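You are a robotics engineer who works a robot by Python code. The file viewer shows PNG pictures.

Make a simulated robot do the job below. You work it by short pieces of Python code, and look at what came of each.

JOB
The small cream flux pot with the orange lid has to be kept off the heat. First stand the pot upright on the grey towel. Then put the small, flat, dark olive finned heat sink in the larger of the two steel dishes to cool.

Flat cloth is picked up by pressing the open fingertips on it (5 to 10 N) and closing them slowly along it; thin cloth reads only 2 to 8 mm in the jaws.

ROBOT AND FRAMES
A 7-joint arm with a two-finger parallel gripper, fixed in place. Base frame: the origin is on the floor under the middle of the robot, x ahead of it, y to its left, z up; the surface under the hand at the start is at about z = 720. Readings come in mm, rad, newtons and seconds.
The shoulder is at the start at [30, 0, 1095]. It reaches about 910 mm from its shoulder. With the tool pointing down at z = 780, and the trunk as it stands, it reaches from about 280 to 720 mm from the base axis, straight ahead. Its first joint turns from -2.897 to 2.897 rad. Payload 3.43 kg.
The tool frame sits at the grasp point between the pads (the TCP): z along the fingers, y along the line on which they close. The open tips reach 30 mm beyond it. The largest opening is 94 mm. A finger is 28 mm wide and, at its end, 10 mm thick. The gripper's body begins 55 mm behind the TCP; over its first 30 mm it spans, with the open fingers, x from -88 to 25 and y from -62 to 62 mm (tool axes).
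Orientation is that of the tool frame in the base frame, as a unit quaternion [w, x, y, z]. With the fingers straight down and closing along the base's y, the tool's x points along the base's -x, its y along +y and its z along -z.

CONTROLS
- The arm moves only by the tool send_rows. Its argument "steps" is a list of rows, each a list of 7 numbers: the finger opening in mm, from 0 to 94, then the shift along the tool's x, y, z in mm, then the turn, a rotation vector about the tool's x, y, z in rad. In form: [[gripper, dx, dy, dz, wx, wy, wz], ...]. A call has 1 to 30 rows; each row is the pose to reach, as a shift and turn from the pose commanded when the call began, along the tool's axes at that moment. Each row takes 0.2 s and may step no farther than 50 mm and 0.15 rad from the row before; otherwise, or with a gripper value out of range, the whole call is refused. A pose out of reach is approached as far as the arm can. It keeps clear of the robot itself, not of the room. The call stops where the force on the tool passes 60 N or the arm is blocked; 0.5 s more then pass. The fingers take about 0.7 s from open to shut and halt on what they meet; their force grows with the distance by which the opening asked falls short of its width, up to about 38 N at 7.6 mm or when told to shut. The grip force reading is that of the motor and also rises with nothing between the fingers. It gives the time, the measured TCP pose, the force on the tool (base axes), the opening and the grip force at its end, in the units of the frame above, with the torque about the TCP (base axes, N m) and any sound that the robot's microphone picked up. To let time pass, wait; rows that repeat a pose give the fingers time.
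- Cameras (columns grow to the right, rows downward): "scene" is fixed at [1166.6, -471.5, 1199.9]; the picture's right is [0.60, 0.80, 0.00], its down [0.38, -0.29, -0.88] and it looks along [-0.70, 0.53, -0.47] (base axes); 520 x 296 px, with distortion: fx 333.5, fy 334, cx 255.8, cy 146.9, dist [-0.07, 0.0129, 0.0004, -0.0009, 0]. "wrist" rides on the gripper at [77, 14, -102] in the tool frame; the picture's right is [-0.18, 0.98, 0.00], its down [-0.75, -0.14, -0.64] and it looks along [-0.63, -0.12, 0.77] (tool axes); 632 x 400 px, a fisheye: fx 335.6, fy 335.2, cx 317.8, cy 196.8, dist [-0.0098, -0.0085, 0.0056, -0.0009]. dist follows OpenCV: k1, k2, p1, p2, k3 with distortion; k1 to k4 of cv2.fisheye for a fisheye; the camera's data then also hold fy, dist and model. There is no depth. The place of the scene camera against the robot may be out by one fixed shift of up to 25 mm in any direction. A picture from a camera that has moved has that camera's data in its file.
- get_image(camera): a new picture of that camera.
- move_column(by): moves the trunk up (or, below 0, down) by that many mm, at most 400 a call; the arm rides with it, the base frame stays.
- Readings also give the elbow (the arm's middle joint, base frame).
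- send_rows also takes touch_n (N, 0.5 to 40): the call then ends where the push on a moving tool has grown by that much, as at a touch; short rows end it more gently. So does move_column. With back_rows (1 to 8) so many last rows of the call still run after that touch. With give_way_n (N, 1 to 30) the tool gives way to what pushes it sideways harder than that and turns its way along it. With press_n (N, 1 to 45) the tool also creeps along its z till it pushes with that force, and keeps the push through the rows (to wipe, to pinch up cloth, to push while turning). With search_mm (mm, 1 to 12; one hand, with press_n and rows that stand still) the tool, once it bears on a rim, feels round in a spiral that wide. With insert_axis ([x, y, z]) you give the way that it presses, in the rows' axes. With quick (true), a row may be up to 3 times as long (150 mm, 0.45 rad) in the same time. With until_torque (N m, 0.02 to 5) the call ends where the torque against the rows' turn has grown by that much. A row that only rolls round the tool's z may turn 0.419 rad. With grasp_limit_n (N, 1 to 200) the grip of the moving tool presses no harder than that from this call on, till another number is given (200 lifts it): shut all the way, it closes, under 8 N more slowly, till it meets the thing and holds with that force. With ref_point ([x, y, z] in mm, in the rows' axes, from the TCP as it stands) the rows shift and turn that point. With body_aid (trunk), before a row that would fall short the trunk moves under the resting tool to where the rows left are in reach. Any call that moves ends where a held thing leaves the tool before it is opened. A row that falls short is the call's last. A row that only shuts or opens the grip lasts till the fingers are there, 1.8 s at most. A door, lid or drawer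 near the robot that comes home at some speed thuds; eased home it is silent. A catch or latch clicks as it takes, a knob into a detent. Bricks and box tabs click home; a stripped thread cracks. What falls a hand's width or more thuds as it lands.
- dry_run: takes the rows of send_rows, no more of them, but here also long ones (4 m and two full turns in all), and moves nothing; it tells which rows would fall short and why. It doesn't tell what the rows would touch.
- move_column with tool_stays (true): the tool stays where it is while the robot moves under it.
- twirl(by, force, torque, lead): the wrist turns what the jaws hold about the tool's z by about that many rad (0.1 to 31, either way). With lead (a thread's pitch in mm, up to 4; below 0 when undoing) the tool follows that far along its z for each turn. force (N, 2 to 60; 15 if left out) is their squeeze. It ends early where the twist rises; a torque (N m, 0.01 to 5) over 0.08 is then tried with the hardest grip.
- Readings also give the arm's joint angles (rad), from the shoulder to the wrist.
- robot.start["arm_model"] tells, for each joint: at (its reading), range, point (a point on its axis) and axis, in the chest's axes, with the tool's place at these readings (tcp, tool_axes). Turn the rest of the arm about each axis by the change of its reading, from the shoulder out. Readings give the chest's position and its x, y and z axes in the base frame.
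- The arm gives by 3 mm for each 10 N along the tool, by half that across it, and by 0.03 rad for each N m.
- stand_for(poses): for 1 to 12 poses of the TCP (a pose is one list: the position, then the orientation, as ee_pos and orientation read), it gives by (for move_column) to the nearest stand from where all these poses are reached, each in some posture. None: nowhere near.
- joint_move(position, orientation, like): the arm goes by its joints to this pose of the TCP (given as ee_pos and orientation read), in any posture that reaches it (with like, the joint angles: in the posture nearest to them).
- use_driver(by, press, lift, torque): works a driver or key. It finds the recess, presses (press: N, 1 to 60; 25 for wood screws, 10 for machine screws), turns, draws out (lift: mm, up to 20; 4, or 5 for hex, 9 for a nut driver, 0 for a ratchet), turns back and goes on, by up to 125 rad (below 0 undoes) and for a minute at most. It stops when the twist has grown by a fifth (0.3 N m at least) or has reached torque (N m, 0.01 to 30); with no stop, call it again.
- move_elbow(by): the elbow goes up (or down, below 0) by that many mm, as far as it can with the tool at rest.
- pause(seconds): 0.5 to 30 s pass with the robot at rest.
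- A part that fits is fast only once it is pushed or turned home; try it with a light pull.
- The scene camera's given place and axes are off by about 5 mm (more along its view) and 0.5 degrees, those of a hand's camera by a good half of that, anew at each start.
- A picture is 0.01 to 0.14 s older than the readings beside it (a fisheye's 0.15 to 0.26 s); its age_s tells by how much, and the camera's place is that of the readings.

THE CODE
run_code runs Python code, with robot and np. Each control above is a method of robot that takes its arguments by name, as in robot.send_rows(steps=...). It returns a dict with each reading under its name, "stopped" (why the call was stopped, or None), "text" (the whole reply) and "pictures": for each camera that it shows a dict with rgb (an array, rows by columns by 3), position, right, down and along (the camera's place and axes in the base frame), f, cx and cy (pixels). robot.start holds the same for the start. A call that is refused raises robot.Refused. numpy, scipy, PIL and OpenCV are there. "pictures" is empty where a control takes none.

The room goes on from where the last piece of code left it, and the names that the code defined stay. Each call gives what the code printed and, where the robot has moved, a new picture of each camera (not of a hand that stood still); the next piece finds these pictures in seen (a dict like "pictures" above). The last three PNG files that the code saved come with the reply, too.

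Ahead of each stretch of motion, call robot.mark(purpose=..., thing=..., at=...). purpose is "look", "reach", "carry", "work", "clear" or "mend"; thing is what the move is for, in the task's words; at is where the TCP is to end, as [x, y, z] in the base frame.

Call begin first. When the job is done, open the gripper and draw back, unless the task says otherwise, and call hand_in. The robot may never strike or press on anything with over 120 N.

Request:
begin()

```text
The code runs in /workdir/runs/start0.
t: 0.0
ee_pos: [415.1, 38.7, 1025.5]
orientation: [0.0, 0.0, 1.0, 0.0]
contact_force: [-0.7, -0.6, 0.4]
wrist_torque: [-0.03, -0.02, 0.04]
grip_width: 93.9
gripper_force: 0.0
joint angles: [-0.244, 0.239, -0.164, 2.11, 0.054, 0.794, 0.047]
elbow: [148.3, 22.7, 1438.8]
trunk travel left (down, up): [-104.0, 486.0]
chest position: [0.1, 1.1, 1095.1]
chest axes: [[1.0, 0.0004, -0.0002], [-0.0004, 1.0, 0.0], [0.0002, 0.0, 1.0]]
at 0 s; pictures: scene, wrist
```

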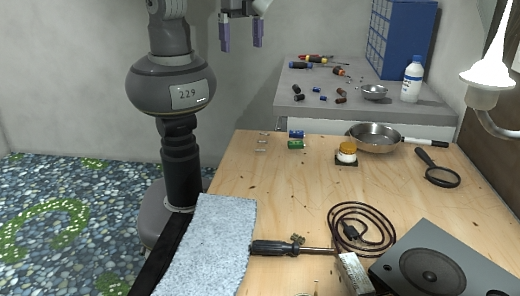

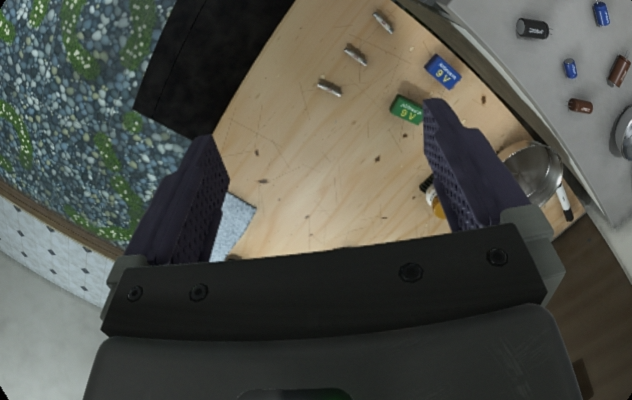

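```python
import cv2
from PIL import Image
print(robot.start.keys())
P=robot.start['pictures']
for k,v in P.items():
    print(k,{a:b for a,b in v.items() if a!='rgb'})
print(robot.start['arm_model'])
def crop(p,x0,y0,x1,y1,s,name):
    im=p['rgb'] if isinstance(p,dict) else p
    c=cv2.resize(np.ascontiguousarray(im[y0:y1,x0:x1]),None,fx=s,fy=s,interpolation=cv2.INTER_CUBIC)
    Image.fromarray(c).save(name)
crop(P['scene'],0,0,520,296,3,'a.png')
crop(P['scene'],310,70,450,180,8,'b.png')
crop(P['wrist'],380,0,632,260,4,'c.png')
```

```text
dict_keys(['stopped', 'text', 't', 'ee_pos', 'orientation', 'contact_force', 'wrist_torque', 'grip_width', 'gripper_force', 'joint angles', 'elbow', 'trunk travel left (down, up)', 'chest position', 'chest axes', 'pictures', 'arm_model'])
scene {'position': array([1166.6, -471.5, 1199.9]), 'right': array([0.6022, 0.7984, 0.    ]), 'down': array([ 0.3786, -0.2856, -0.8804]), 'along': array([-0.7029,  0.5302, -0.4742]), 'f': 333.5, 'cx': 255.8, 'cy': 146.9, 'fy': 334.0, 'dist': array([-0.07  ,  0.0129,  0.0004, -0.0009,  0.    ]), 'model': 'radial', 'age_s': 0.041}
wrist {'position': array([ 338.4,   52.2, 1126.3]), 'right': array([ 0.1835,  0.983 , -0.0013]), 'down': array([ 0.7547, -0.1399,  0.6409]), 'along': array([ 0.63  , -0.1186, -0.7675]), 'f': 335.6, 'cx': 317.8, 'cy': 196.8, 'fy': 335.2, 'dist': array([-0.0098, -0.0085,  0.0056, -0.0009]), 'model': 'fisheye', 'age_s': 0.218}
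{'at': [-0.24382, 0.23963, -0.16354, 2.11098, 0.05428, 0.79482, 0.04643], 'range': [[-2.86234, 2.86234], [-1.46608, 2.05949], [-2.56563, 2.56563], [0.03491, 2.56563], [-2.86234, 2.86234], [-2.00713, 2.00713], [-3.00197, 3.00197]], 'point': [[29.8, 0.0, -165.4], [29.8, 0.0, 0.2], [54.9, 6.2, 106.3], [149.9, 23.6, 345.1], [252.7, 30.4, 296.5], [415.6, 38.1, 136.5], [415.7, 38.1, 66.5]], 'axis': [[0.0002, 0.0, -1.0], [-0.2414, 0.9704, 0.0], [0.2301, 0.0573, 0.9715], [-0.0847, 0.9957, -0.0386], [0.7131, 0.0335, -0.7003], [-0.0468, 0.9989, 0.0001], [0.0002, 0.0001, -1.0]], 'slides': [False, False, False, False, False, False, False], 'tcp': [415.7, 38.1, -68.5], 'tool_axes': [[-1.0, -0.0003, -0.0002], [-0.0003, 1.0, 0.0001], [0.0002, 0.0001, -1.0]]}
at 0 s; pictures: a.png, b.png, c.png
```

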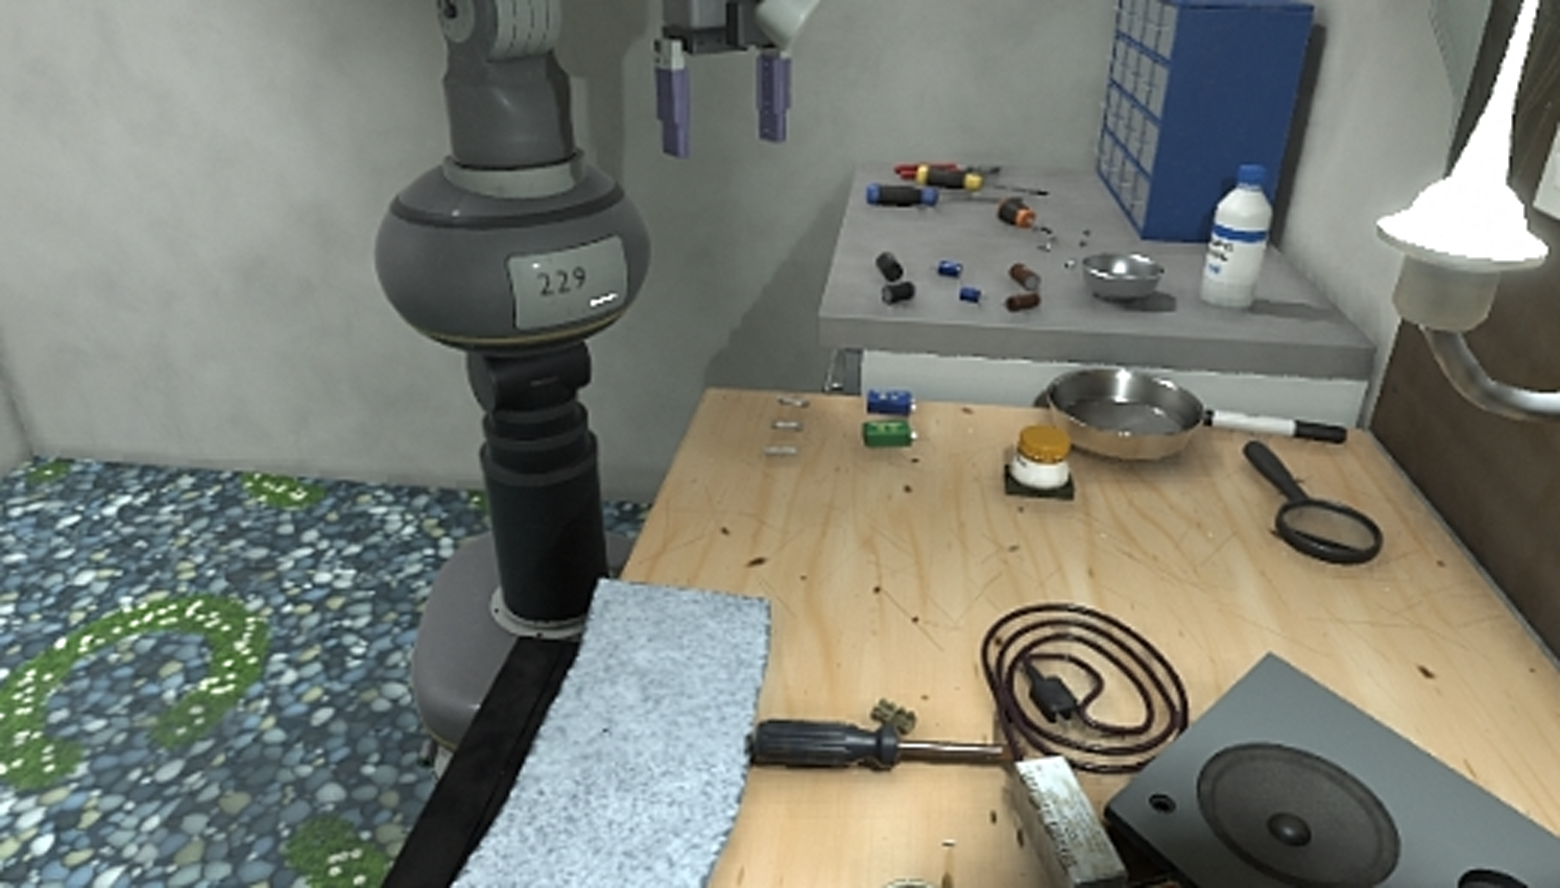

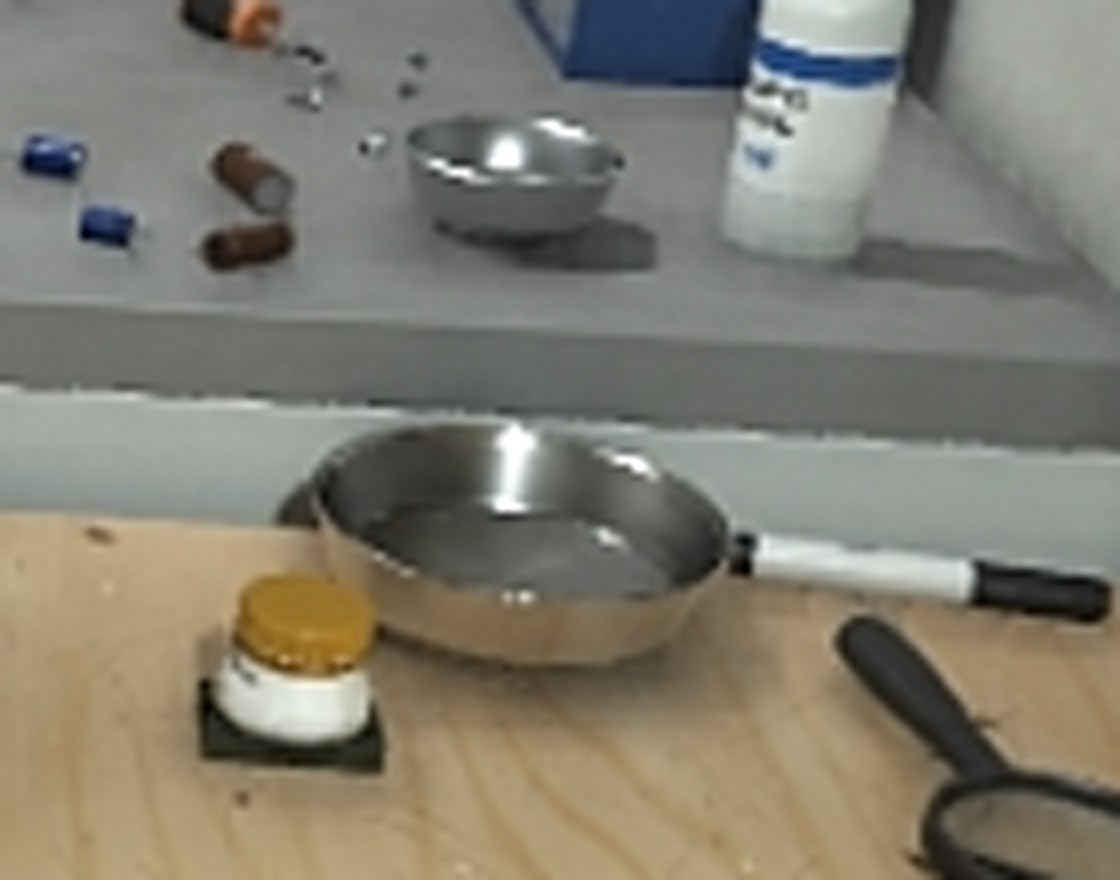

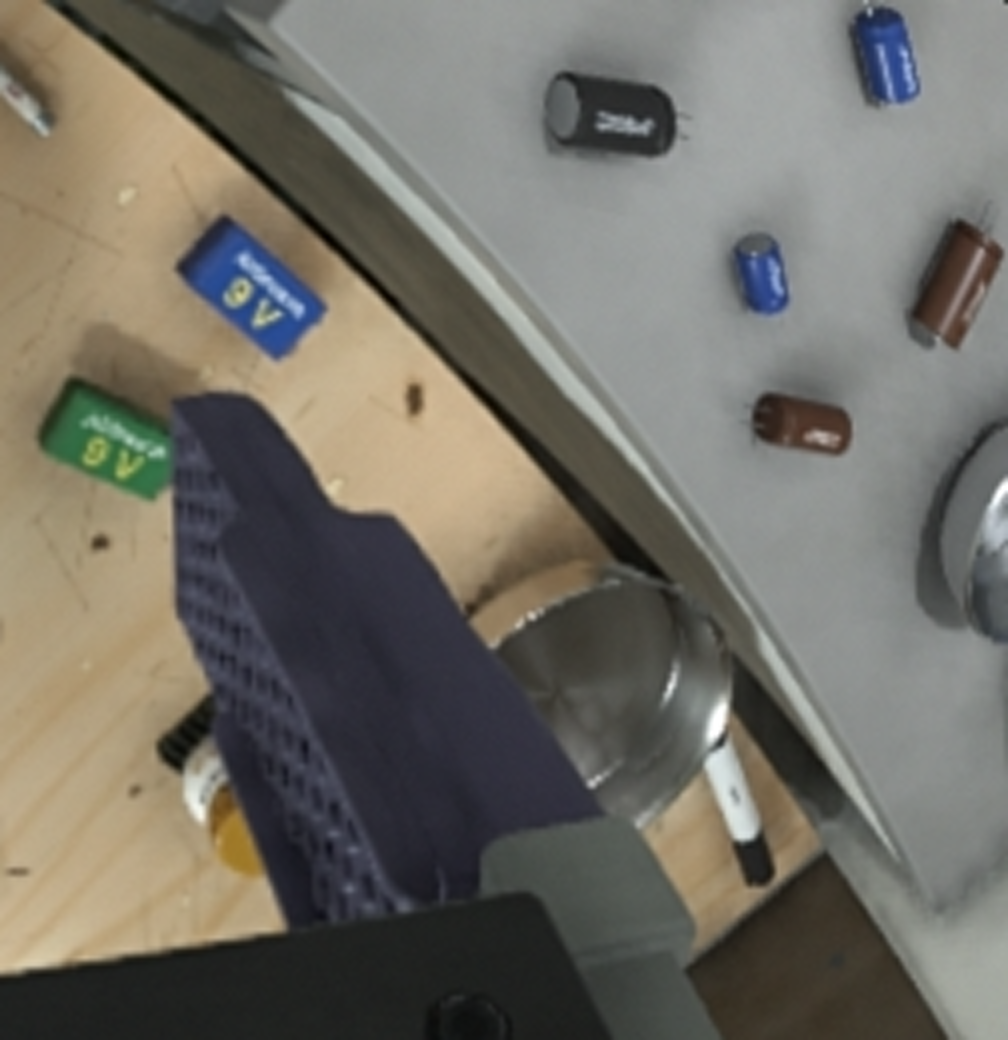

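```python
from scipy.spatial.transform import Rotation as Rot
def ray(p,u,v):
    K=np.array([[p['f'],0,p['cx']],[0,p.get('fy',p['f']),p['cy']],[0,0,1.]])
    pt=np.array([[[u,v]]],float)
    if p['model']=='fisheye':
        x=(u-p['cx'])/p['f'];y=(v-p['cy'])/p['fy'];td=np.hypot(x,y);t=td;k=p['dist']
        for i in range(30): t=td/(1+k[0]*t**2+k[1]*t**4+k[2]*t**6+k[3]*t**8)
        s=np.sin(t)/max(td,1e-9); d=x*s*p['right']+y*s*p['down']+np.cos(t)*p['along']
    else:
        x,y=cv2.undistortPoints(pt,K,p['dist'])[0,0]
        d=x*p['right']+y*p['down']+p['along']
    return np.array(p['position'],float),d/np.linalg.norm(d)
def onz(p,u,v,z):
    o,d=ray(p,u,v);return o+d*(z-o[2])/d[2]
def proj(p,X):
    X=np.atleast_2d(X)-p['position']
    c=np.stack([X@p['right'],X@p['down'],X@p['along']],1);k=p['dist']
    if p['model']=='fisheye':
        r=np.hypot(c[:,0],c[:,1]);t=np.arctan2(r,c[:,2]);td=t*(1+k[0]*t**2+k[1]*t**4+k[2]*t**6+k[3]*t**8)
        return np.stack([p['cx']+p['f']*td*c[:,0]/r,p['cy']+p['fy']*td*c[:,1]/r],1)
    K=np.array([[p['f'],0,p['cx']],[0,p['fy'],p['cy']],[0,0,1.]])
    return cv2.projectPoints(c,np.zeros(3),np.zeros(3),K,k)[0][:,0]
def tri(*rs):
    A=np.zeros((3,3));b=np.zeros(3)
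    for o,d in rs:
        M=np.eye(3)-np.outer(d,d);A+=M;b+=M@o
    X=np.linalg.solve(A,b)
    return X,[np.linalg.norm(np.cross(X-o,d)) for o,d in rs]
np.set_printoptions(precision=1,suppress=True)
S=P['scene'];W=P['wrist']
pairs={'blue9v':((890/3,399/3),(380+255/4,288/4)),'green':((887/3,430/3),(380+115/4,440/4)),
'fuse1':((793/3,402/3),(384,21)),'fuse2':((787/3,426/3),(356,55)),'fuse3':((781/3,451/3),(329.5,87.5)),
'knot':((967/3,410/3),(380+415/4,398/4)),'knot2':((908/3,489/3),(378,159)),'knot3':((757/3,562/3),(263,181)),'knot4':((725/3,531/3),(257,153)),'towelc':((770/3,600/3),(256,208)),
'browncap':((1022/3,301/3),(380+803/4,423/4)),'blackcap':((897/3,292/3),(380+610/4,113/4))}
for k,(a,b) in pairs.items():
    X,e=tri(ray(S,a[0]-.33,a[1]-.33),ray(W,*b));print(k,X,np.array(e),onz(S,a[0]-.33,a[1]-.33,720),onz(W,*b,720))
print('lid',onz(S,310+305/8,70+605/8,770))
for c in [(200,757),(383,772)]: print('hs',onz(S,310+c[0]/8-.44,70+c[1]/8-.44,720))
for c in [(315,480),(730,535),(520,422),(520,598)]: print('dish',onz(S,310+c[0]/8-.44,70+c[1]/8-.44,755))
for c in [(600,580),(770,600),(710,885),(455,885)]: print('towel',onz(S,c[0]/3,c[1]/3,725))
print(proj(S,[[415.1,38.7+52,995.5],[415.1,38.7-52,995.5]])*3+1)
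```

```text
blue9v [490.2 189.  741.6] [7.6 7.6] [456.9 231.5 720. ] [493.7 189.3 720. ]
green [538.3 140.2 741.1] [7.3 7.3] [508.8 178.5 720. ] [544.  138.2 720. ]
fuse1 [418.6 119.1 733. ] [5.1 5.1] [398.6 141.5 720. ] [418.3 116.8 720. ]
fuse2 [457.   80.8 732.3] [5.4 5.4] [439.4 101.3 720. ] [457.5  77.1 720. ]
fuse3 [494.5  43.1 732.5] [6.2 6.2] [478.4  63.3 720. ] [495.6  37.5 720. ]
knot [540.7 253.8 728.6] [7.7 7.7] [526.8 279.5 720. ] [539.6 250.4 720. ]
knot2 [616.9  94.2 728. ] [7.1 7.1] [607.6 113.  720. ] [617.1  89.2 720. ]
knot3 [623.4 -80.3 727.7] [5.5 5.5] [617.  -68.7 720. ] [625.5 -87.4 720. ]
knot4 [572. -75. 729.] [4.6 4.6] [562.9 -63.3 720. ] [574.7 -81.8 720. ]
towelc [ 672.4 -105.4  730.4] [6.6 6.6] [664.4 -91.1 720. ] [ 677.  -114.9  720. ]
browncap [513.5 359.8 816.6] [7.7 7.7] [339.6 591.  720. ] [560.7 442.5 720. ]
blackcap [415.  265.9 820.2] [6.8 6.8] [210.4 476.3 720. ] [435.1 325.9 720. ]
lid [676.6 216.7 770. ]
hs [667.9 179.  720. ]
hs [713.1 222.1 720. ]
dish [591.6 328.1 755. ]
dish [718.6 417.5 755. ]
dish [606.6 441.5 755. ]
dish [700.7 308.9 755. ]
towel [ 569.  -187.9  725. ]
towel [671.1 -95.2 725. ]
towel [ 856.6 -277.3  725. ]
towel [ 772.7 -391.4  725. ]
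[[764.3 155.7]
 [668.9 171.6]]
at 0 s; pictures: none, as the robot has not moved
```

```python
from scipy.optimize import least_squares
def adj(p,x):
    q=dict(p);R=Rot.from_rotvec(x[3:6]).as_matrix()
    q['position']=p['position']+x[:3]
    for k in('right','down','along'): q[k]=R@p[k]
    return q
hz={'blue9v':735,'green':735,'fuse1':723,'fuse2':723,'fuse3':723,'knot':720,'knot2':720,'knot3':720,'knot4':720,'towelc':723}
def res(x):
    q=adj(S,x);r=[]
    for k,z in hz.items():
        a,b=pairs[k];w=.4 if z>730 else 1
        r+=list(w*(proj(q,onz(W,*b,z))[0]-(np.array(a)-.33))/1.0)
    r+=list((proj(q,[[415.1,38.7+52,995.5],[415.1,38.7-52,995.5]])-(np.array([[772,141],[677,156]])-1)/3).ravel())
    for k in('browncap','blackcap'):
        a,b=pairs[k];r.append(tri(ray(q,a[0]-.33,a[1]-.33),ray(W,*b))[1][0]/2)
    return np.r_[r,x[:3]/15,x[3:]/.009]
f=least_squares(res,np.zeros(6),x_scale=[1,1,1,.001,.001,.001]);print(f.x[:3],f.x[3:]*1000,f.fun)
SX=f.x;S2=adj(S,SX)
def sc(c,z): return onz(S2,310+c[0]/8-.44,70+c[1]/8-.44,z)
for z in(760,770,780):print('lid',sc((305,605),z), np.linalg.norm(sc((240,605),z)-sc((374,612),z)))
for c in [(200,757),(383,772)]: print('hs',sc(c,720))
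for c in [(198,682),(200,735),(383,750),(375,695)]: print('hs top',sc(c,730))
for z in (750,760):
  for c in [(315,480),(730,535),(520,422),(520,598)]: print('dish',sc(c,z))
for c in [(600,580),(770,600),(710,885),(455,885)]: print('towel',onz(S2,c[0]/3,c[1]/3,725))
for c in [(705,390),(620,578),(1360,428),(1560,660)]: print('table',onz(S2,c[0]/3,c[1]/3,720))
for c in [(822,318),(1372,346)]: print('cab',onz(S2,c[0]/3,c[1]/3,805))
ims=[robot.get_image(camera='scene')['pictures']['scene']['rgb'].astype(float) for i in range(6)]
av=np.mean(ims,0).astype(np.uint8)
crop(av,325,130,370,175,20,'a.png')
crop(av,130,180,330,296,6,'b.png')
```

```text
[ -6.8  -8.2 -13.8] [-2.3  2.7 -3.5] [-0.3 -0.3 -0.3 -0.4  0.4 -0.3  0.2 -0.3 -0.4 -0.1 -0.1  0.  -0.1 -0.1
 -0.   0.   0.4  0.3 -0.8  0.3  0.3  0.2  0.2  0.3  0.1  0.2 -0.5 -0.5
 -0.9 -0.3  0.3 -0.4]
lid [673.3 203.9 760. ] 45.22767087839518
lid [684.7 187.8 770. ] 44.16628827501873
lid [696.1 171.8 780. ] 43.10490567164244
hs [676.5 152.6 720. ]
hs [720.8 194.  720. ]
hs top [653. 177. 730.]
hs top [677.4 149.9 730. ]
hs top [721.4 190.9 730. ]
hs top [696.6 218.7 730. ]
dish [598.1 304.6 750. ]
dish [723.3 390.7 750. ]
dish [613.6 415.1 750. ]
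dish [705.2 285.  750. ]
dish [611.  286.6 760. ]
dish [733.3 370.8 760. ]
dish [626.1 394.6 760. ]
dish [715.6 267.4 760. ]
towel [ 578.2 -202.8  725. ]
towel [ 678.3 -113.3  725. ]
towel [ 858. -291.  725.]
towel [ 775.7 -401.4  725. ]
table [334.6  60.1 720. ]
table [ 579.1 -185.9  720. ]
table [818.8 544.4 720. ]
table [1081.9  295.1  720. ]
cab [414.4 156.6 805. ]
cab [805.1 550.8 805. ]
at 0 s; pictures: a.png, b.png
```

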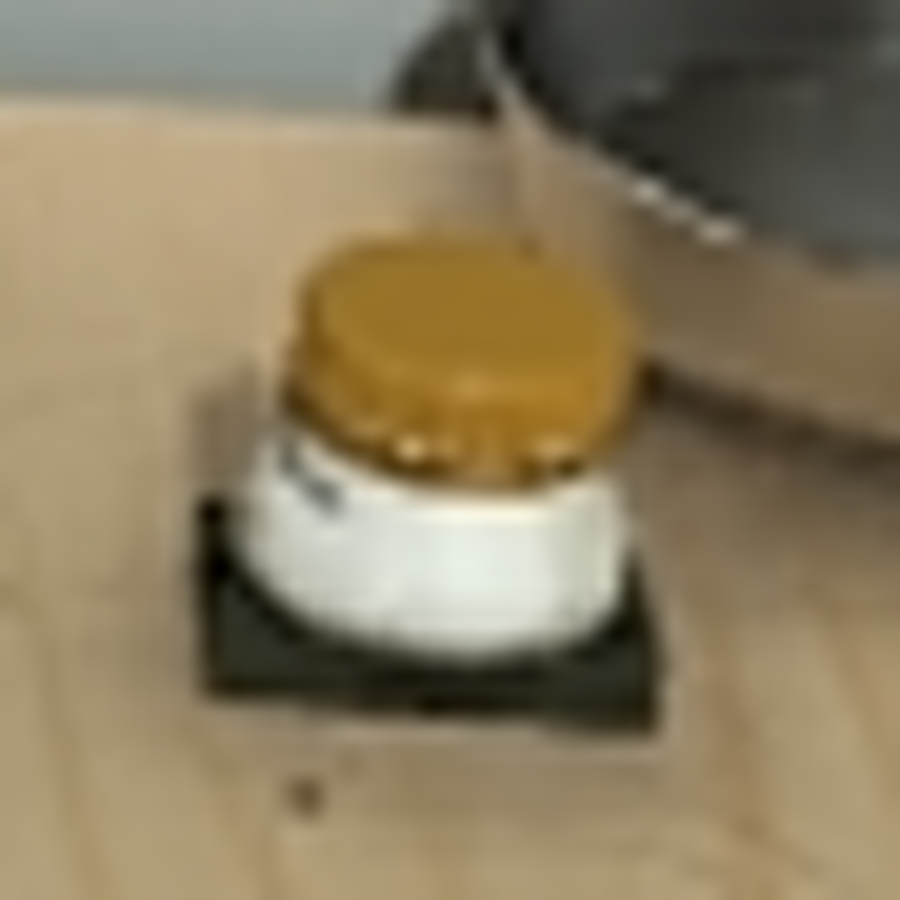

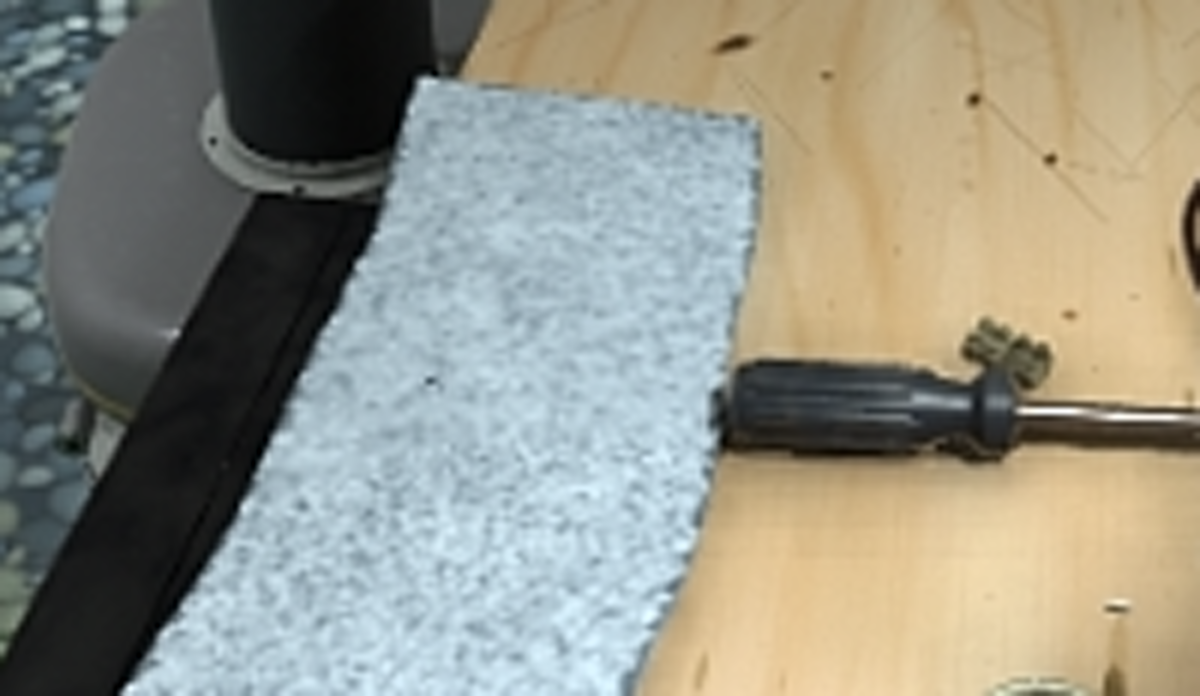

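```python
def circ(c,r,n=360):
    a=np.linspace(0,2*np.pi,n);return np.c_[c[0]+r*np.cos(a),c[1]+r*np.sin(a),np.full(n,c[2])]
def dist_to(p,X,pts):
    U=proj(p,X);return np.array([np.min(np.linalg.norm(U-q,axis=1)) for q in pts])
sp=np.array([(315,480),(730,535),(520,422),(520,598),(400,572),(630,462),(380,435),(650,592),(700,497),(335,525)])/8+[310-.44,70-.44]
wp=np.array([(520,625),(560,595),(620,572),(680,592),(722,640),(730,700),(705,760),(660,810)])/4+[380-.375,-.375]
f=least_squares(lambda x:np.r_[dist_to(S2,circ(x[:3],x[3],2000),sp),dist_to(W,circ(x[:3],x[3],2000),wp)],[670,325,760,72],diff_step=1e-3);print(f.x,f.fun)
print('dish foot',sc((540,667),720))
for k in('browncap','blackcap'):
    a,b=pairs[k];print(tri(ray(S2,a[0]-.33,a[1]-.33),ray(W,*b)))
for z in(790,800):
  for c in [(822,318),(1372,346)]: X=onz(S2,c[0]/3,c[1]/3,z);print('cab',X,X[0]-X[1])
  for c in [(275,25),(590,330),(930,900)]: X=onz(W,380+c[0]/4,c[1]/4,z);print('cabW',X,X[0]-X[1])
for c in [(160,745),(180,772),(212,697)]: print('hsW',onz(W,380+c[0]/4-.375,c[1]/4-.375,725))
def quat(R): q=Rot.from_matrix(R).as_quat();return [q[3],q[0],q[1],q[2]]
def mat(q): return Rot.from_quat([q[1],q[2],q[3],q[0]]).as_matrix()
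R0=mat([0,0,1,0])
def Ry(deg,lean=0): return Rot.from_euler('z',deg,degrees=True).as_matrix()@R0@Rot.from_euler('y',lean,degrees=True).as_matrix()
for yaw in (0,43,-47):
  for p in ([685,188,770],[685,188,750],[682,-203,765],[672,325,755],[672,325,830]):
    r=robot.stand_for(poses=[p+quat(Ry(yaw))]);print(yaw,p,r['text'])
```

```text
[672.3 325.2 760.2  73.7] [0.4 0.8 1.1 0.2 0.3 0.4 0.1 0.6 0.2 0.6 0.6 0.6 1.8 1.1 1.  0.5 0.3 0.4]
dish foot [710.4 298.  720. ]
(array([511.9, 356.8, 809. ]), [np.float64(0.2110383450096238), np.float64(0.21103834500941498)])
(array([413.2, 264.1, 811.1]), [np.float64(0.3811156676745997), np.float64(0.3811156676745226)])
cab [385.1 181.6 790. ] 203.46380876326003
cab [791.2 591.4 790. ] 199.81153157848178
cabW [393.8 174.7 790. ] 219.06529188953846
cabW [486.2 276.6 790. ] 209.6133866883357
cabW [797.  574.6 790. ] 222.32927834255872
cab [404.6 164.9 800. ] 239.71541254922596
cab [800.5 564.3 800. ] 236.15533656890761
cabW [392.1 171.1 800. ] 221.06156629068212
cabW [481.9 270.  800. ] 211.89071684925347
cabW [783.3 559.1 800. ] 224.22849694670515
hsW [675. 151. 725.]
hsW [690.4 159.5 725. ]
hsW [654.8 171.8 725. ]
0 [685, 188, 770] by: None
0 [685, 188, 750] by: None
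0 [682, -203, 765] by: None
0 [672, 325, 755] by: None
0 [672, 325, 830] by: None
43 [685, 188, 770] by: None
43 [685, 188, 750] by: None
43 [682, -203, 765] by: None
43 [672, 325, 755] by: None
43 [672, 325, 830] by: None
-47 [685, 188, 770] by: None
-47 [685, 188, 750] by: None
-47 [682, -203, 765] by: None
-47 [672, 325, 755] by: None
-47 [672, 325, 830] by: None
at 0 s; pictures: scene, wrist
```

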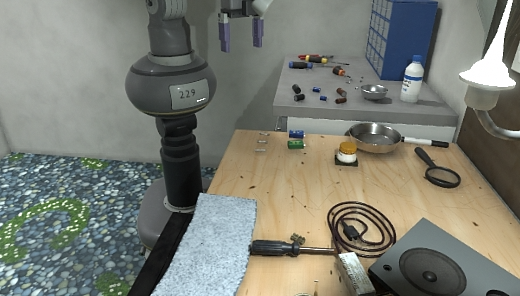

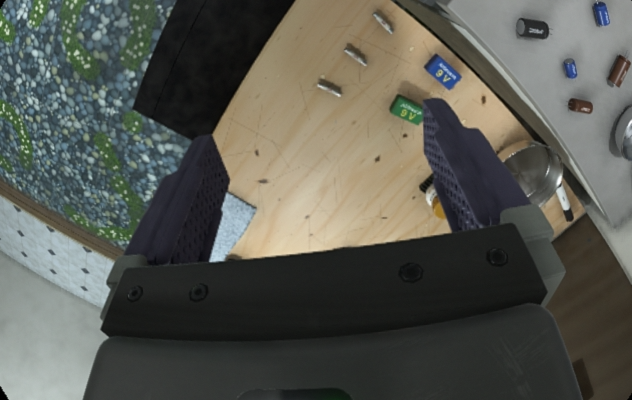

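```python
cur_p=np.array(robot.start['ee_pos']);cur_R=mat(robot.start['orientation'])
def row(g,p,R,p0=None,R0_=None):
    p0=cur_p if p0 is None else p0;Q=cur_R if R0_ is None else R0_
    return [float(g)]+[float(a) for a in Q.T@(np.array(p)-p0)]+[float(a) for a in Rot.from_matrix(Q.T@R).as_rotvec()]
print(robot.stand_for(poses=[[500,0,800]+[float(a) for a in quat(Ry(0))]])['text'])
for yaw in (0,43):
 for lean in (0,-10,-20):
  for p in ([685,188,750],[682,-203,760],[672,325,755]):
    R=Ry(yaw,lean)
    r=robot.dry_run(steps=[row(94,p,R)]);print(yaw,lean,R[:,2].round(2),p,r['text'].replace('\n',' | '),robot.stand_for(poses=[p+[float(a) for a in quat(R)]])['text'])
```

```text
by: 0.0
0 0 [ 0.  0. -1.] [685, 188, 750] every row is in reach by: None
0 0 [ 0.  0. -1.] [682, -203, 760] every row is in reach by: None
0 0 [ 0.  0. -1.] [672, 325, 755] would fall short: row 1 (row 1: the arm is stretched; short by 33.0 mm and 0.0 rad; no clear posture reaches the last pose from here; it does with the tool turned by [0.367, -0.367, 0.0] rad about the base axes; with body_aid the robot looks for a place from which the rows are in reach) by: None
0 -10 [ 0.2  0.  -1. ] [685, 188, 750] every row is in reach by: -100.0
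0 -10 [ 0.2  0.  -1. ] [682, -203, 760] every row is in reach by: -100.0
0 -10 [ 0.2  0.  -1. ] [672, 325, 755] every row is in reach by: None
0 -20 [ 0.3  0.  -0.9] [685, 188, 750] every row is in reach by: -100.0
0 -20 [ 0.3  0.  -0.9] [682, -203, 760] every row is in reach by: -100.0
0 -20 [ 0.3  0.  -0.9] [672, 325, 755] every row is in reach by: -100.0
43 0 [ 0.  0. -1.] [685, 188, 750] every row is in reach by: None
43 0 [ 0.  0. -1.] [682, -203, 760] every row is in reach by: None
43 0 [ 0.  0. -1.] [672, 325, 755] would fall short: row 1 (row 1: the arm is stretched; short by 33.0 mm and 0.052 rad; no clear posture reaches the last pose from here; it does with the tool turned by [0.349, -0.384, 0.0] rad about the base axes; with body_aid the robot looks for a place from which the rows are in reach) by: None
43 -10 [ 0.1  0.1 -1. ] [685, 188, 750] every row is in reach by: -100.0
43 -10 [ 0.1  0.1 -1. ] [682, -203, 760] every row is in reach by: -100.0
43 -10 [ 0.1  0.1 -1. ] [672, 325, 755] every row is in reach by: None
43 -20 [ 0.2  0.2 -0.9] [685, 188, 750] every row is in reach by: -100.0
43 -20 [ 0.2  0.2 -0.9] [682, -203, 760] every row is in reach by: -100.0
43 -20 [ 0.2  0.2 -0.9] [672, 325, 755] every row is in reach by: -100.0
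at 0 s; pictures: scene, wrist
```

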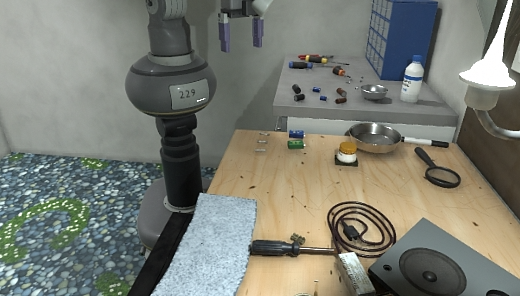

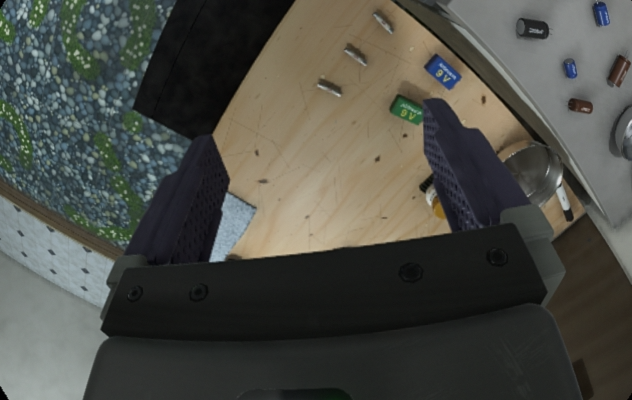

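```python
from scipy.spatial.transform import Slerp
from scipy.interpolate import PchipInterpolator
cur_g=94
def show(r): print(r['text'])
def plan(wps,R=None,g=None,step=36,n=None,rc=40):
    R=cur_R if R is None else R;g=cur_g if g is None else g
    pts=[cur_p]+[np.array(w,float) for w in wps];path=[pts[0]]
    for i in range(1,len(pts)-1):
        a,b,c=pts[i-1:i+2];la=np.linalg.norm(b-a);lc=np.linalg.norm(c-b)
        p0=b+(a-b)/la*min(rc,la*.5);p1=b+(c-b)/lc*min(rc,lc*.5)
        path+=[(1-t)**2*p0+2*t*(1-t)*b+t*t*p1 for t in np.linspace(0,1,12)]
    path=np.array(path+[pts[-1]]);s=np.r_[0,np.cumsum(np.linalg.norm(np.diff(path,axis=0),axis=1))]
    rv=Rot.from_matrix(cur_R.T@R).as_rotvec()
    if n is None: n=int(max(2,np.ceil(s[-1]*1.5/step),np.ceil(np.linalg.norm(rv)*1.5/.13)))
    rows=[]
    for i in range(1,n+1):
        t=i/n;u=3*t*t-2*t**3
        p=[np.interp(u*s[-1],s,path[:,j]) for j in range(3)]
        rows.append(row(g,p,cur_R@Rot.from_rotvec(rv*u).as_matrix()))
    return rows,pts[-1],R,g
def go(wps,R=None,g=None,step=36,n=None,rc=40,**kw):
    global cur_p,cur_R,cur_g,last
    rows,p,R,g=plan(wps,R,g,step,n,rc)
    d=robot.dry_run(steps=rows)['text']
    if 'every row is in reach' not in d: print('NOT MOVED',d);return None
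    r=robot.send_rows(steps=rows,**kw);last=r;show(r)
    cur_g=g
    if r['stopped']: cur_p=np.array(r['ee_pos']);cur_R=mat(r['orientation'])
    else: cur_p=p;cur_R=R
    return r
RG=Ry(43,-10)
pre=np.array([683,186,767])-75*RG[:,2]
robot.mark(purpose='reach',thing='flux pot',at=[float(a) for a in pre])
r=robot.move_column(by=-100);show(r)
cur_p=np.array(r['ee_pos']);cur_R=mat(r['orientation'])
r=go([pre-35*RG[:,2],pre],RG,g=78,step=45)
print(pre)
```

```text
t: 1.9
ee_pos: [416.2, 37.2, 927.5]
orientation: [0.0, 0.0, 1.0, 0.0]
contact_force: [0.1, 0.0, -0.2]
wrist_torque: [0.0, -0.01, -0.01]
grip_width: 93.9
gripper_force: 0.0
joint angles: [-0.248, 0.237, -0.168, 2.11, 0.056, 0.798, 0.045]
elbow: [150.3, 25.5, 1337.8]
trunk travel left (down, up): [-4.0, 586.0]
chest position: [-0.8, 0.1, 994.1]
chest axes: [[1.0, 0.0, -0.0002], [0.0, 1.0, 0.0], [0.0002, 0.0, 1.0]]
t: 4.5
ee_pos: [675.1, 176.7, 838.0]
orientation: [0.08, -0.365, 0.927, 0.031]
contact_force: [0.6, 0.9, -1.0]
wrist_torque: [0.01, 0.02, 0.02]
grip_width: 78.0
gripper_force: 0.1
joint angles: [-0.201, 0.983, 0.084, 1.082, 0.016, 0.927, -0.517]
elbow: [346.1, 68.0, 1165.0]
joints allow a turn about the tool's z of: [4.014, -2.793]
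trunk travel left (down, up): [-4.0, 586.0]
chest position: [-0.7, 0.2, 994.0]
chest axes: [[1.0, 0.0, -0.0003], [0.0, 1.0, -0.0001], [0.0003, 0.0001, 1.0]]
[673.5 177.1 840.9]
at 5 s; pictures: scene, wrist
```

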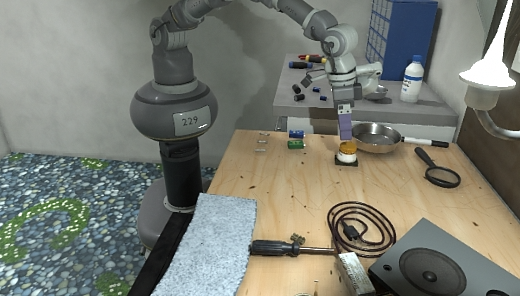

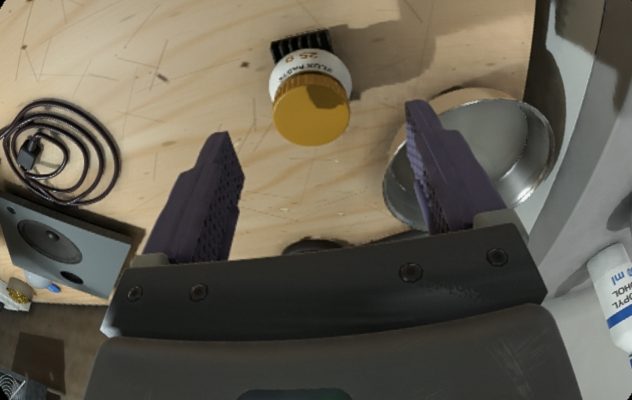

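```python
W1=robot.get_image(camera='wrist')['pictures']['wrist'];S1=adj(seen['scene'],SX)
print(W1['position'])
crop(W1,250,10,380,160,7,'a.png')
crop(S1,290,20,410,180,7,'b.png')
crop(W1,370,0,632,270,4,'c.png')
```

```text
[597.2 123.5 923.4]
at 5 s; pictures: a.png, b.png, c.png
```

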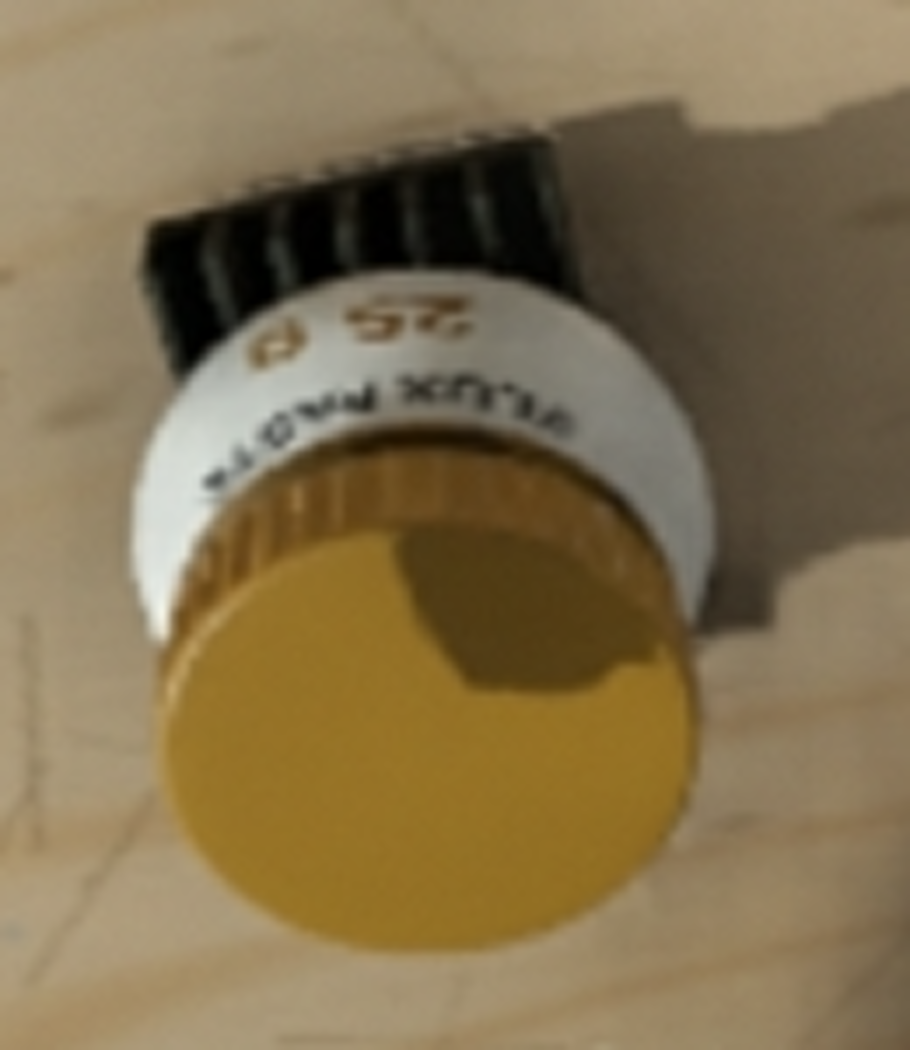

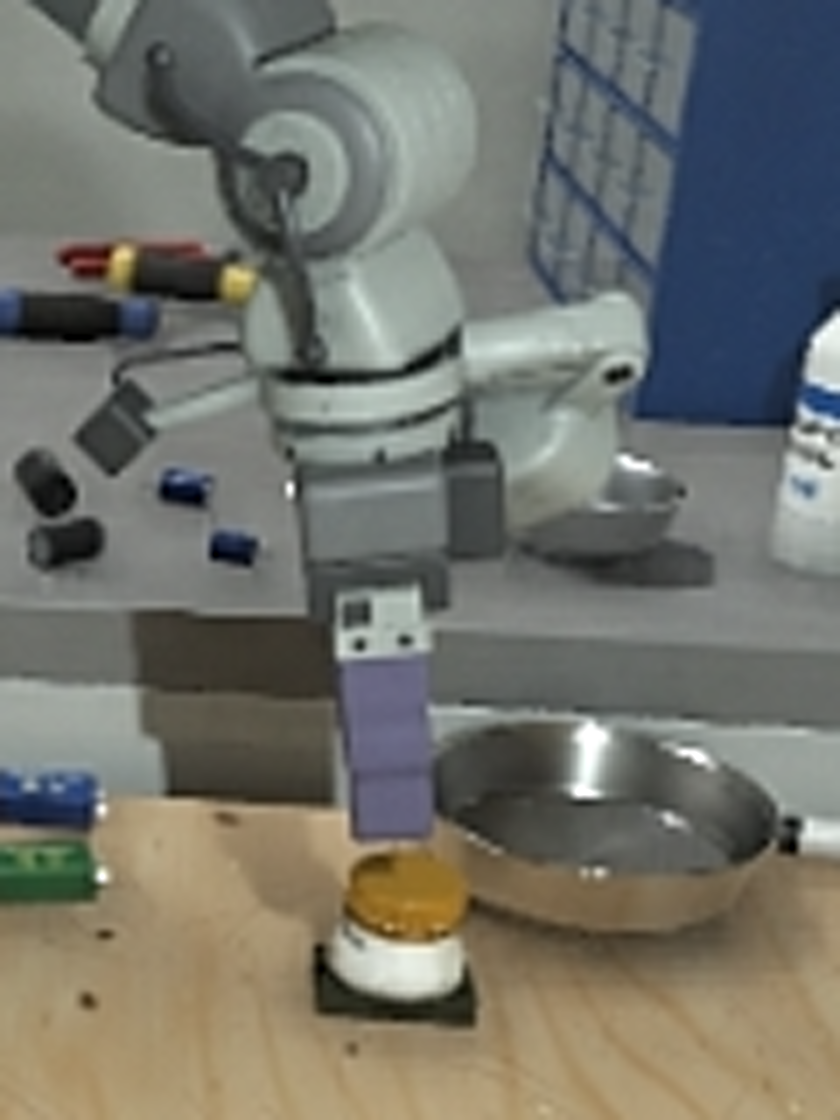

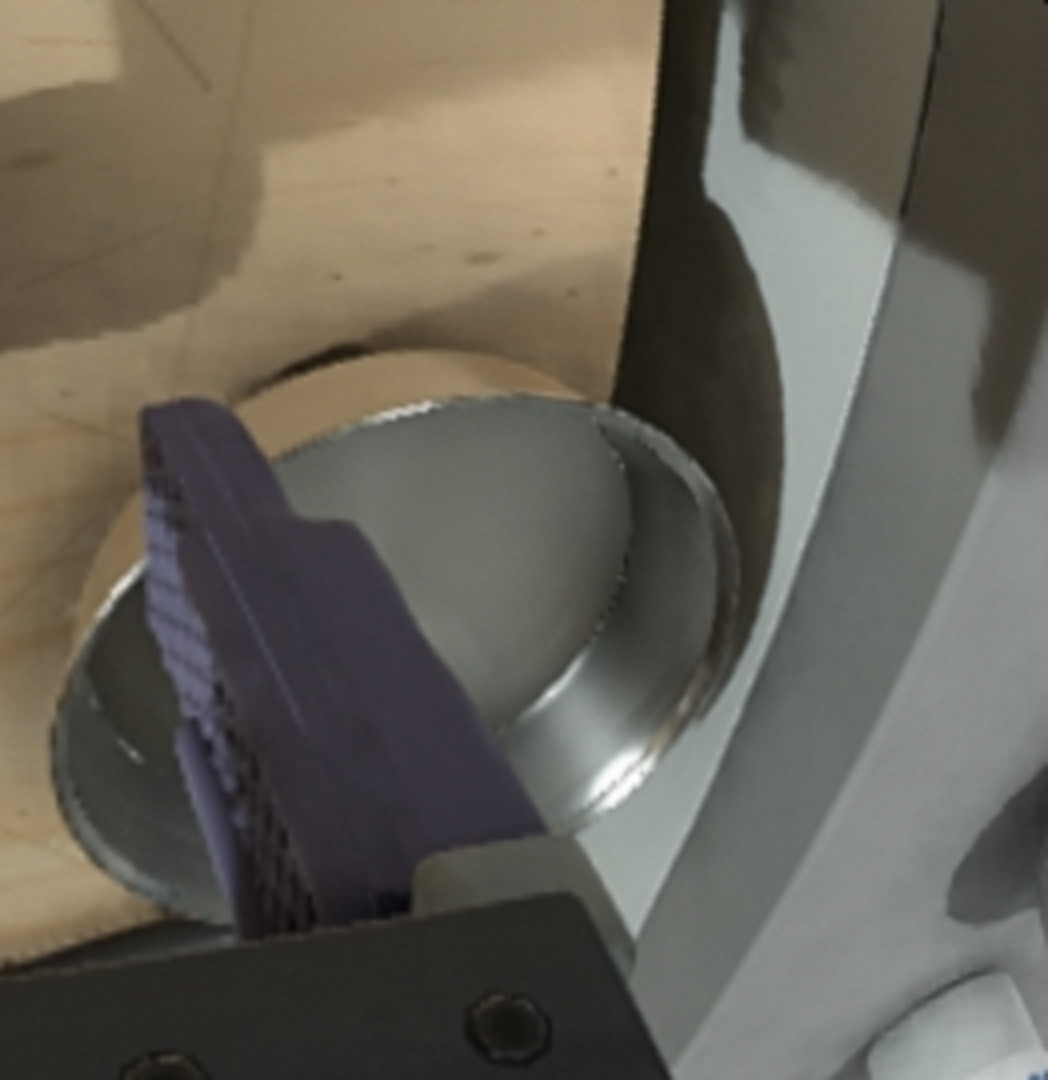

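```python
def uc(pts,x0,y0,s): return (np.array(pts,float)+.5)/s-.5+[x0,y0]
lw=uc([(165,735),(195,630),(300,550),(430,523),(560,555),(660,640),(697,735),(660,850),(560,925),(430,952),(300,922),(205,850)],250,10,7)
ls=uc([(305,300),(450,235),(570,262),(635,335),(580,385),(470,390),(360,360)],325,130,20)
f=least_squares(lambda x:np.r_[dist_to(S2,circ(x[:3],x[3],3000),ls),dist_to(W1,circ(x[:3],x[3],3000),lw)],[684,186,768,21],diff_step=3e-4);print('lid',f.x,f.fun)
print(tri(ray(S2,*uc([(468,313)],325,130,20)[0]),ray(W1,*uc([(430,742)],250,10,7)[0])))
for z in (720,):
  for c in uc([(152,222),(548,133)],250,10,7): print('sink bottom',onz(W1,*c,z))
for z in (728,732):
  for c in uc([(141,268),(180,380),(545,178),(580,295)],250,10,7): print('sink top',onz(W1,*c,z))
print('corner',tri(ray(S2,*uc([(205,693)],325,130,20)[0]),ray(W1,*uc([(152,222)],250,10,7)[0])))
for z in (745,750):
  a,b=[onz(W1,*c,z) for c in uc([(133,540),(716,540)],250,10,7)];print('body',(a+b)/2,np.linalg.norm(a-b))
print('body bottom front',onz(W1,*uc([(425,268)],250,10,7)[0],731))
dw=uc([(52,740),(75,660),(130,580),(300,450),(400,413),(520,397),(620,410),(700,470),(738,580),(720,690),(660,770),(580,825),(90,850),(170,910)],370,0,4)
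f=least_squares(lambda x:np.r_[dist_to(S2,circ(x[:3],x[3],3000),sp),dist_to(W1,circ(x[:3],x[3],3000),dw)],[670,325,760,72],diff_step=1e-3);print('dish',f.x,f.fun)
print('knot',tri(ray(S2,*uc([(305,795)],325,130,20)[0]),ray(W1,*uc([(75,415)],250,10,7)[0])))
for z in(795,803):
 for c in uc([(1000,455),(800,740),(680,1060)],370,0,4): X=onz(W1,*c,z);print('cab',X,X[0]-X[1])
```

```text
lid [689.3 182.9 773.3  20.9] [0.2 0.4 0.4 0.2 0.2 0.1 0.2 0.3 0.7 0.3 0.2 0.6 0.9 0.2 0.6 0.3 0.1 0.5
 0.5]
(array([688.7, 182.8, 773.2]), [np.float64(0.2981448451569034), np.float64(0.2981448451570659)])
sink bottom [682.4 149.7 720. ]
sink bottom [656.4 175.8 720. ]
sink top [683.6 150.  728. ]
sink top [692.  158.6 728. ]
sink top [657.8 175.9 728. ]
sink top [665.9 185.  728. ]
sink top [681.8 149.5 732. ]
sink top [690.1 157.9 732. ]
sink top [656.6 174.8 732. ]
sink top [664.5 183.7 732. ]
corner (array([680.6, 148.9, 723.5]), [np.float64(0.45637744840188144), np.float64(0.45637744840183697)])
body [686.7 181.3 745. ] 50.96769189699452
body [684.2 179.7 750. ] 49.5392251958456
body bottom front [669.8 171.1 731. ]
dish [675.5 323.  761.2  73.6] [0.1 0.3 1.3 0.4 0.3 0.4 0.3 1.  0.  0.4 0.7 0.5 0.1 0.1 0.4 0.3 0.8 0.5
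 0.9 1.7 0.9 1.9 0.8 0.2]
knot (array([701.8, 150.1, 718.9]), [np.float64(3.9014030258422285), np.float64(3.901403025841924)])
cab [555.8 330.4 795. ] 225.40542301020798
cab [617.4 361.2 795. ] 256.1950498825131
cab [698.1 471.6 795. ] 226.49502828200917
cab [558.4 317.5 803. ] 240.8754901123757
cab [616.1 346.4 803. ] 269.74676017020704
cab [691.8 449.9 803. ] 241.8972072052485
at 5 s; pictures: none, as the robot has not moved
```

```python
rr=robot.get_image(camera='wrist');print(rr['text'])
cur_p=np.array(rr.get('ee_pos',last['ee_pos']));cur_R=mat(rr.get('orientation',last['orientation']))
gp=np.array([685.7,179.9,765.5])
robot.mark(purpose='reach',thing='flux pot',at=gp.tolist())
r=go([gp],RG,step=22)
def grip(g,**kw):
    global cur_g,last
    r=robot.send_rows(steps=[[g,0,0,0,0,0,0]],**kw);cur_g=g;last=r;show(r);return r
if r and not r['stopped'] and np.linalg.norm(np.array(r['ee_pos'])-gp)<4 and np.linalg.norm(r['contact_force'])<5:
    r=grip(0,grasp_limit_n=18)
```

```text
taken
t: 6.1
ee_pos: [683.5, 182.0, 767.8]
orientation: [0.081, -0.364, 0.927, 0.031]
contact_force: [0.7, 0.9, 0.7]
wrist_torque: [-0.02, 0.05, 0.0]
grip_width: 78.0
gripper_force: 0.0
joint angles: [-0.208, 1.119, 0.084, 1.026, 0.009, 0.845, -0.517]
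elbow: [364.1, 72.3, 1121.6]
joints allow a turn about the tool's z of: [4.014, -2.793]
trunk travel left (down, up): [-4.0, 586.0]
chest position: [-0.6, 0.2, 994.0]
chest axes: [[1.0, 0.0, -0.0004], [0.0, 1.0, -0.0001], [0.0004, 0.0001, 1.0]]
t: 9.1
ee_pos: [683.1, 182.0, 767.3]
orientation: [0.083, -0.364, 0.927, 0.032]
contact_force: [1.4, 0.9, 1.5]
mean force: [-0.04, 0.02, 0.27]
wrist_torque: [-0.01, -0.02, 0.02]
grip_width: 49.2
gripper_force: 18.2
joint angles: [-0.204, 1.117, 0.086, 1.03, 0.01, 0.841, -0.518]
elbow: [363.2, 73.9, 1121.7]
joints allow a turn about the tool's z of: [4.014, -2.793]
trunk travel left (down, up): [-4.0, 586.0]
chest position: [-0.7, 0.2, 994.0]
chest axes: [[1.0, 0.0, -0.0002], [0.0, 1.0, -0.0001], [0.0002, 0.0001, 1.0]]
at 9 s; pictures: scene, wrist
```

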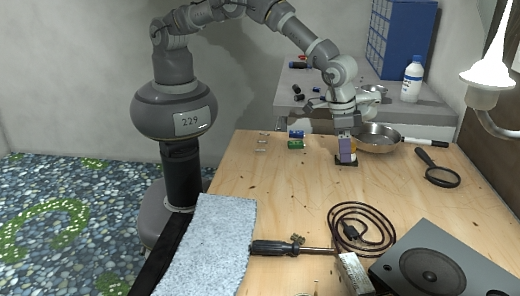

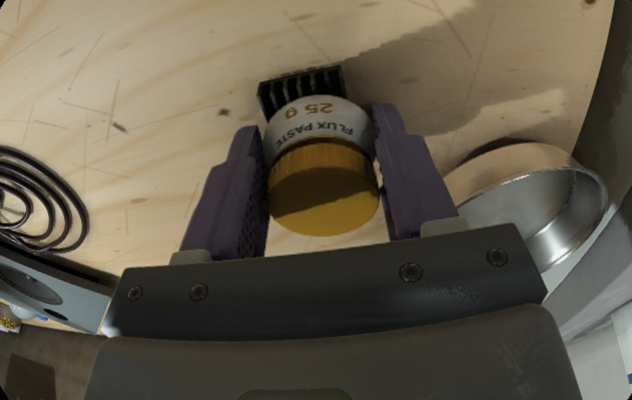

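```python
W2=seen['wrist']
cur_p=np.array([683,181.8,766.6])
robot.mark(purpose='carry',thing='flux pot',at=[679,-204,761])
r=go([[683,181.8,835],[679,-204,835],[679,-204,782]],RG,step=38,rc=42)
W3=robot.get_image(camera='wrist')['pictures']['wrist'];S3=adj(robot.get_image(camera='scene')['pictures']['scene'],SX)
crop(S3,150,130,290,296,6,'a.png');crop(W3,130,0,500,280,3,'b.png');crop(W2,230,40,400,180,6,'c.png')
```

```text
t: 13.4
ee_pos: [679.1, -202.6, 779.6]
orientation: [0.082, -0.364, 0.927, 0.032]
contact_force: [0.5, -0.8, -0.7]
wrist_torque: [0.0, -0.01, 0.02]
grip_width: 49.2
gripper_force: 18.4
joint angles: [0.414, 1.159, 0.152, 0.904, 0.019, 1.002, -1.117]
elbow: [350.9, -134.6, 1105.5]
joints allow a turn about the tool's z of: [4.538, -2.094]
trunk travel left (down, up): [-4.0, 586.0]
chest position: [-0.7, 0.0, 994.0]
chest axes: [[1.0, 0.0, -0.0003], [0.0, 1.0, 0.0001], [0.0003, -0.0001, 1.0]]
at 13 s; pictures: scene, wrist, a.png, b.png, c.png
```

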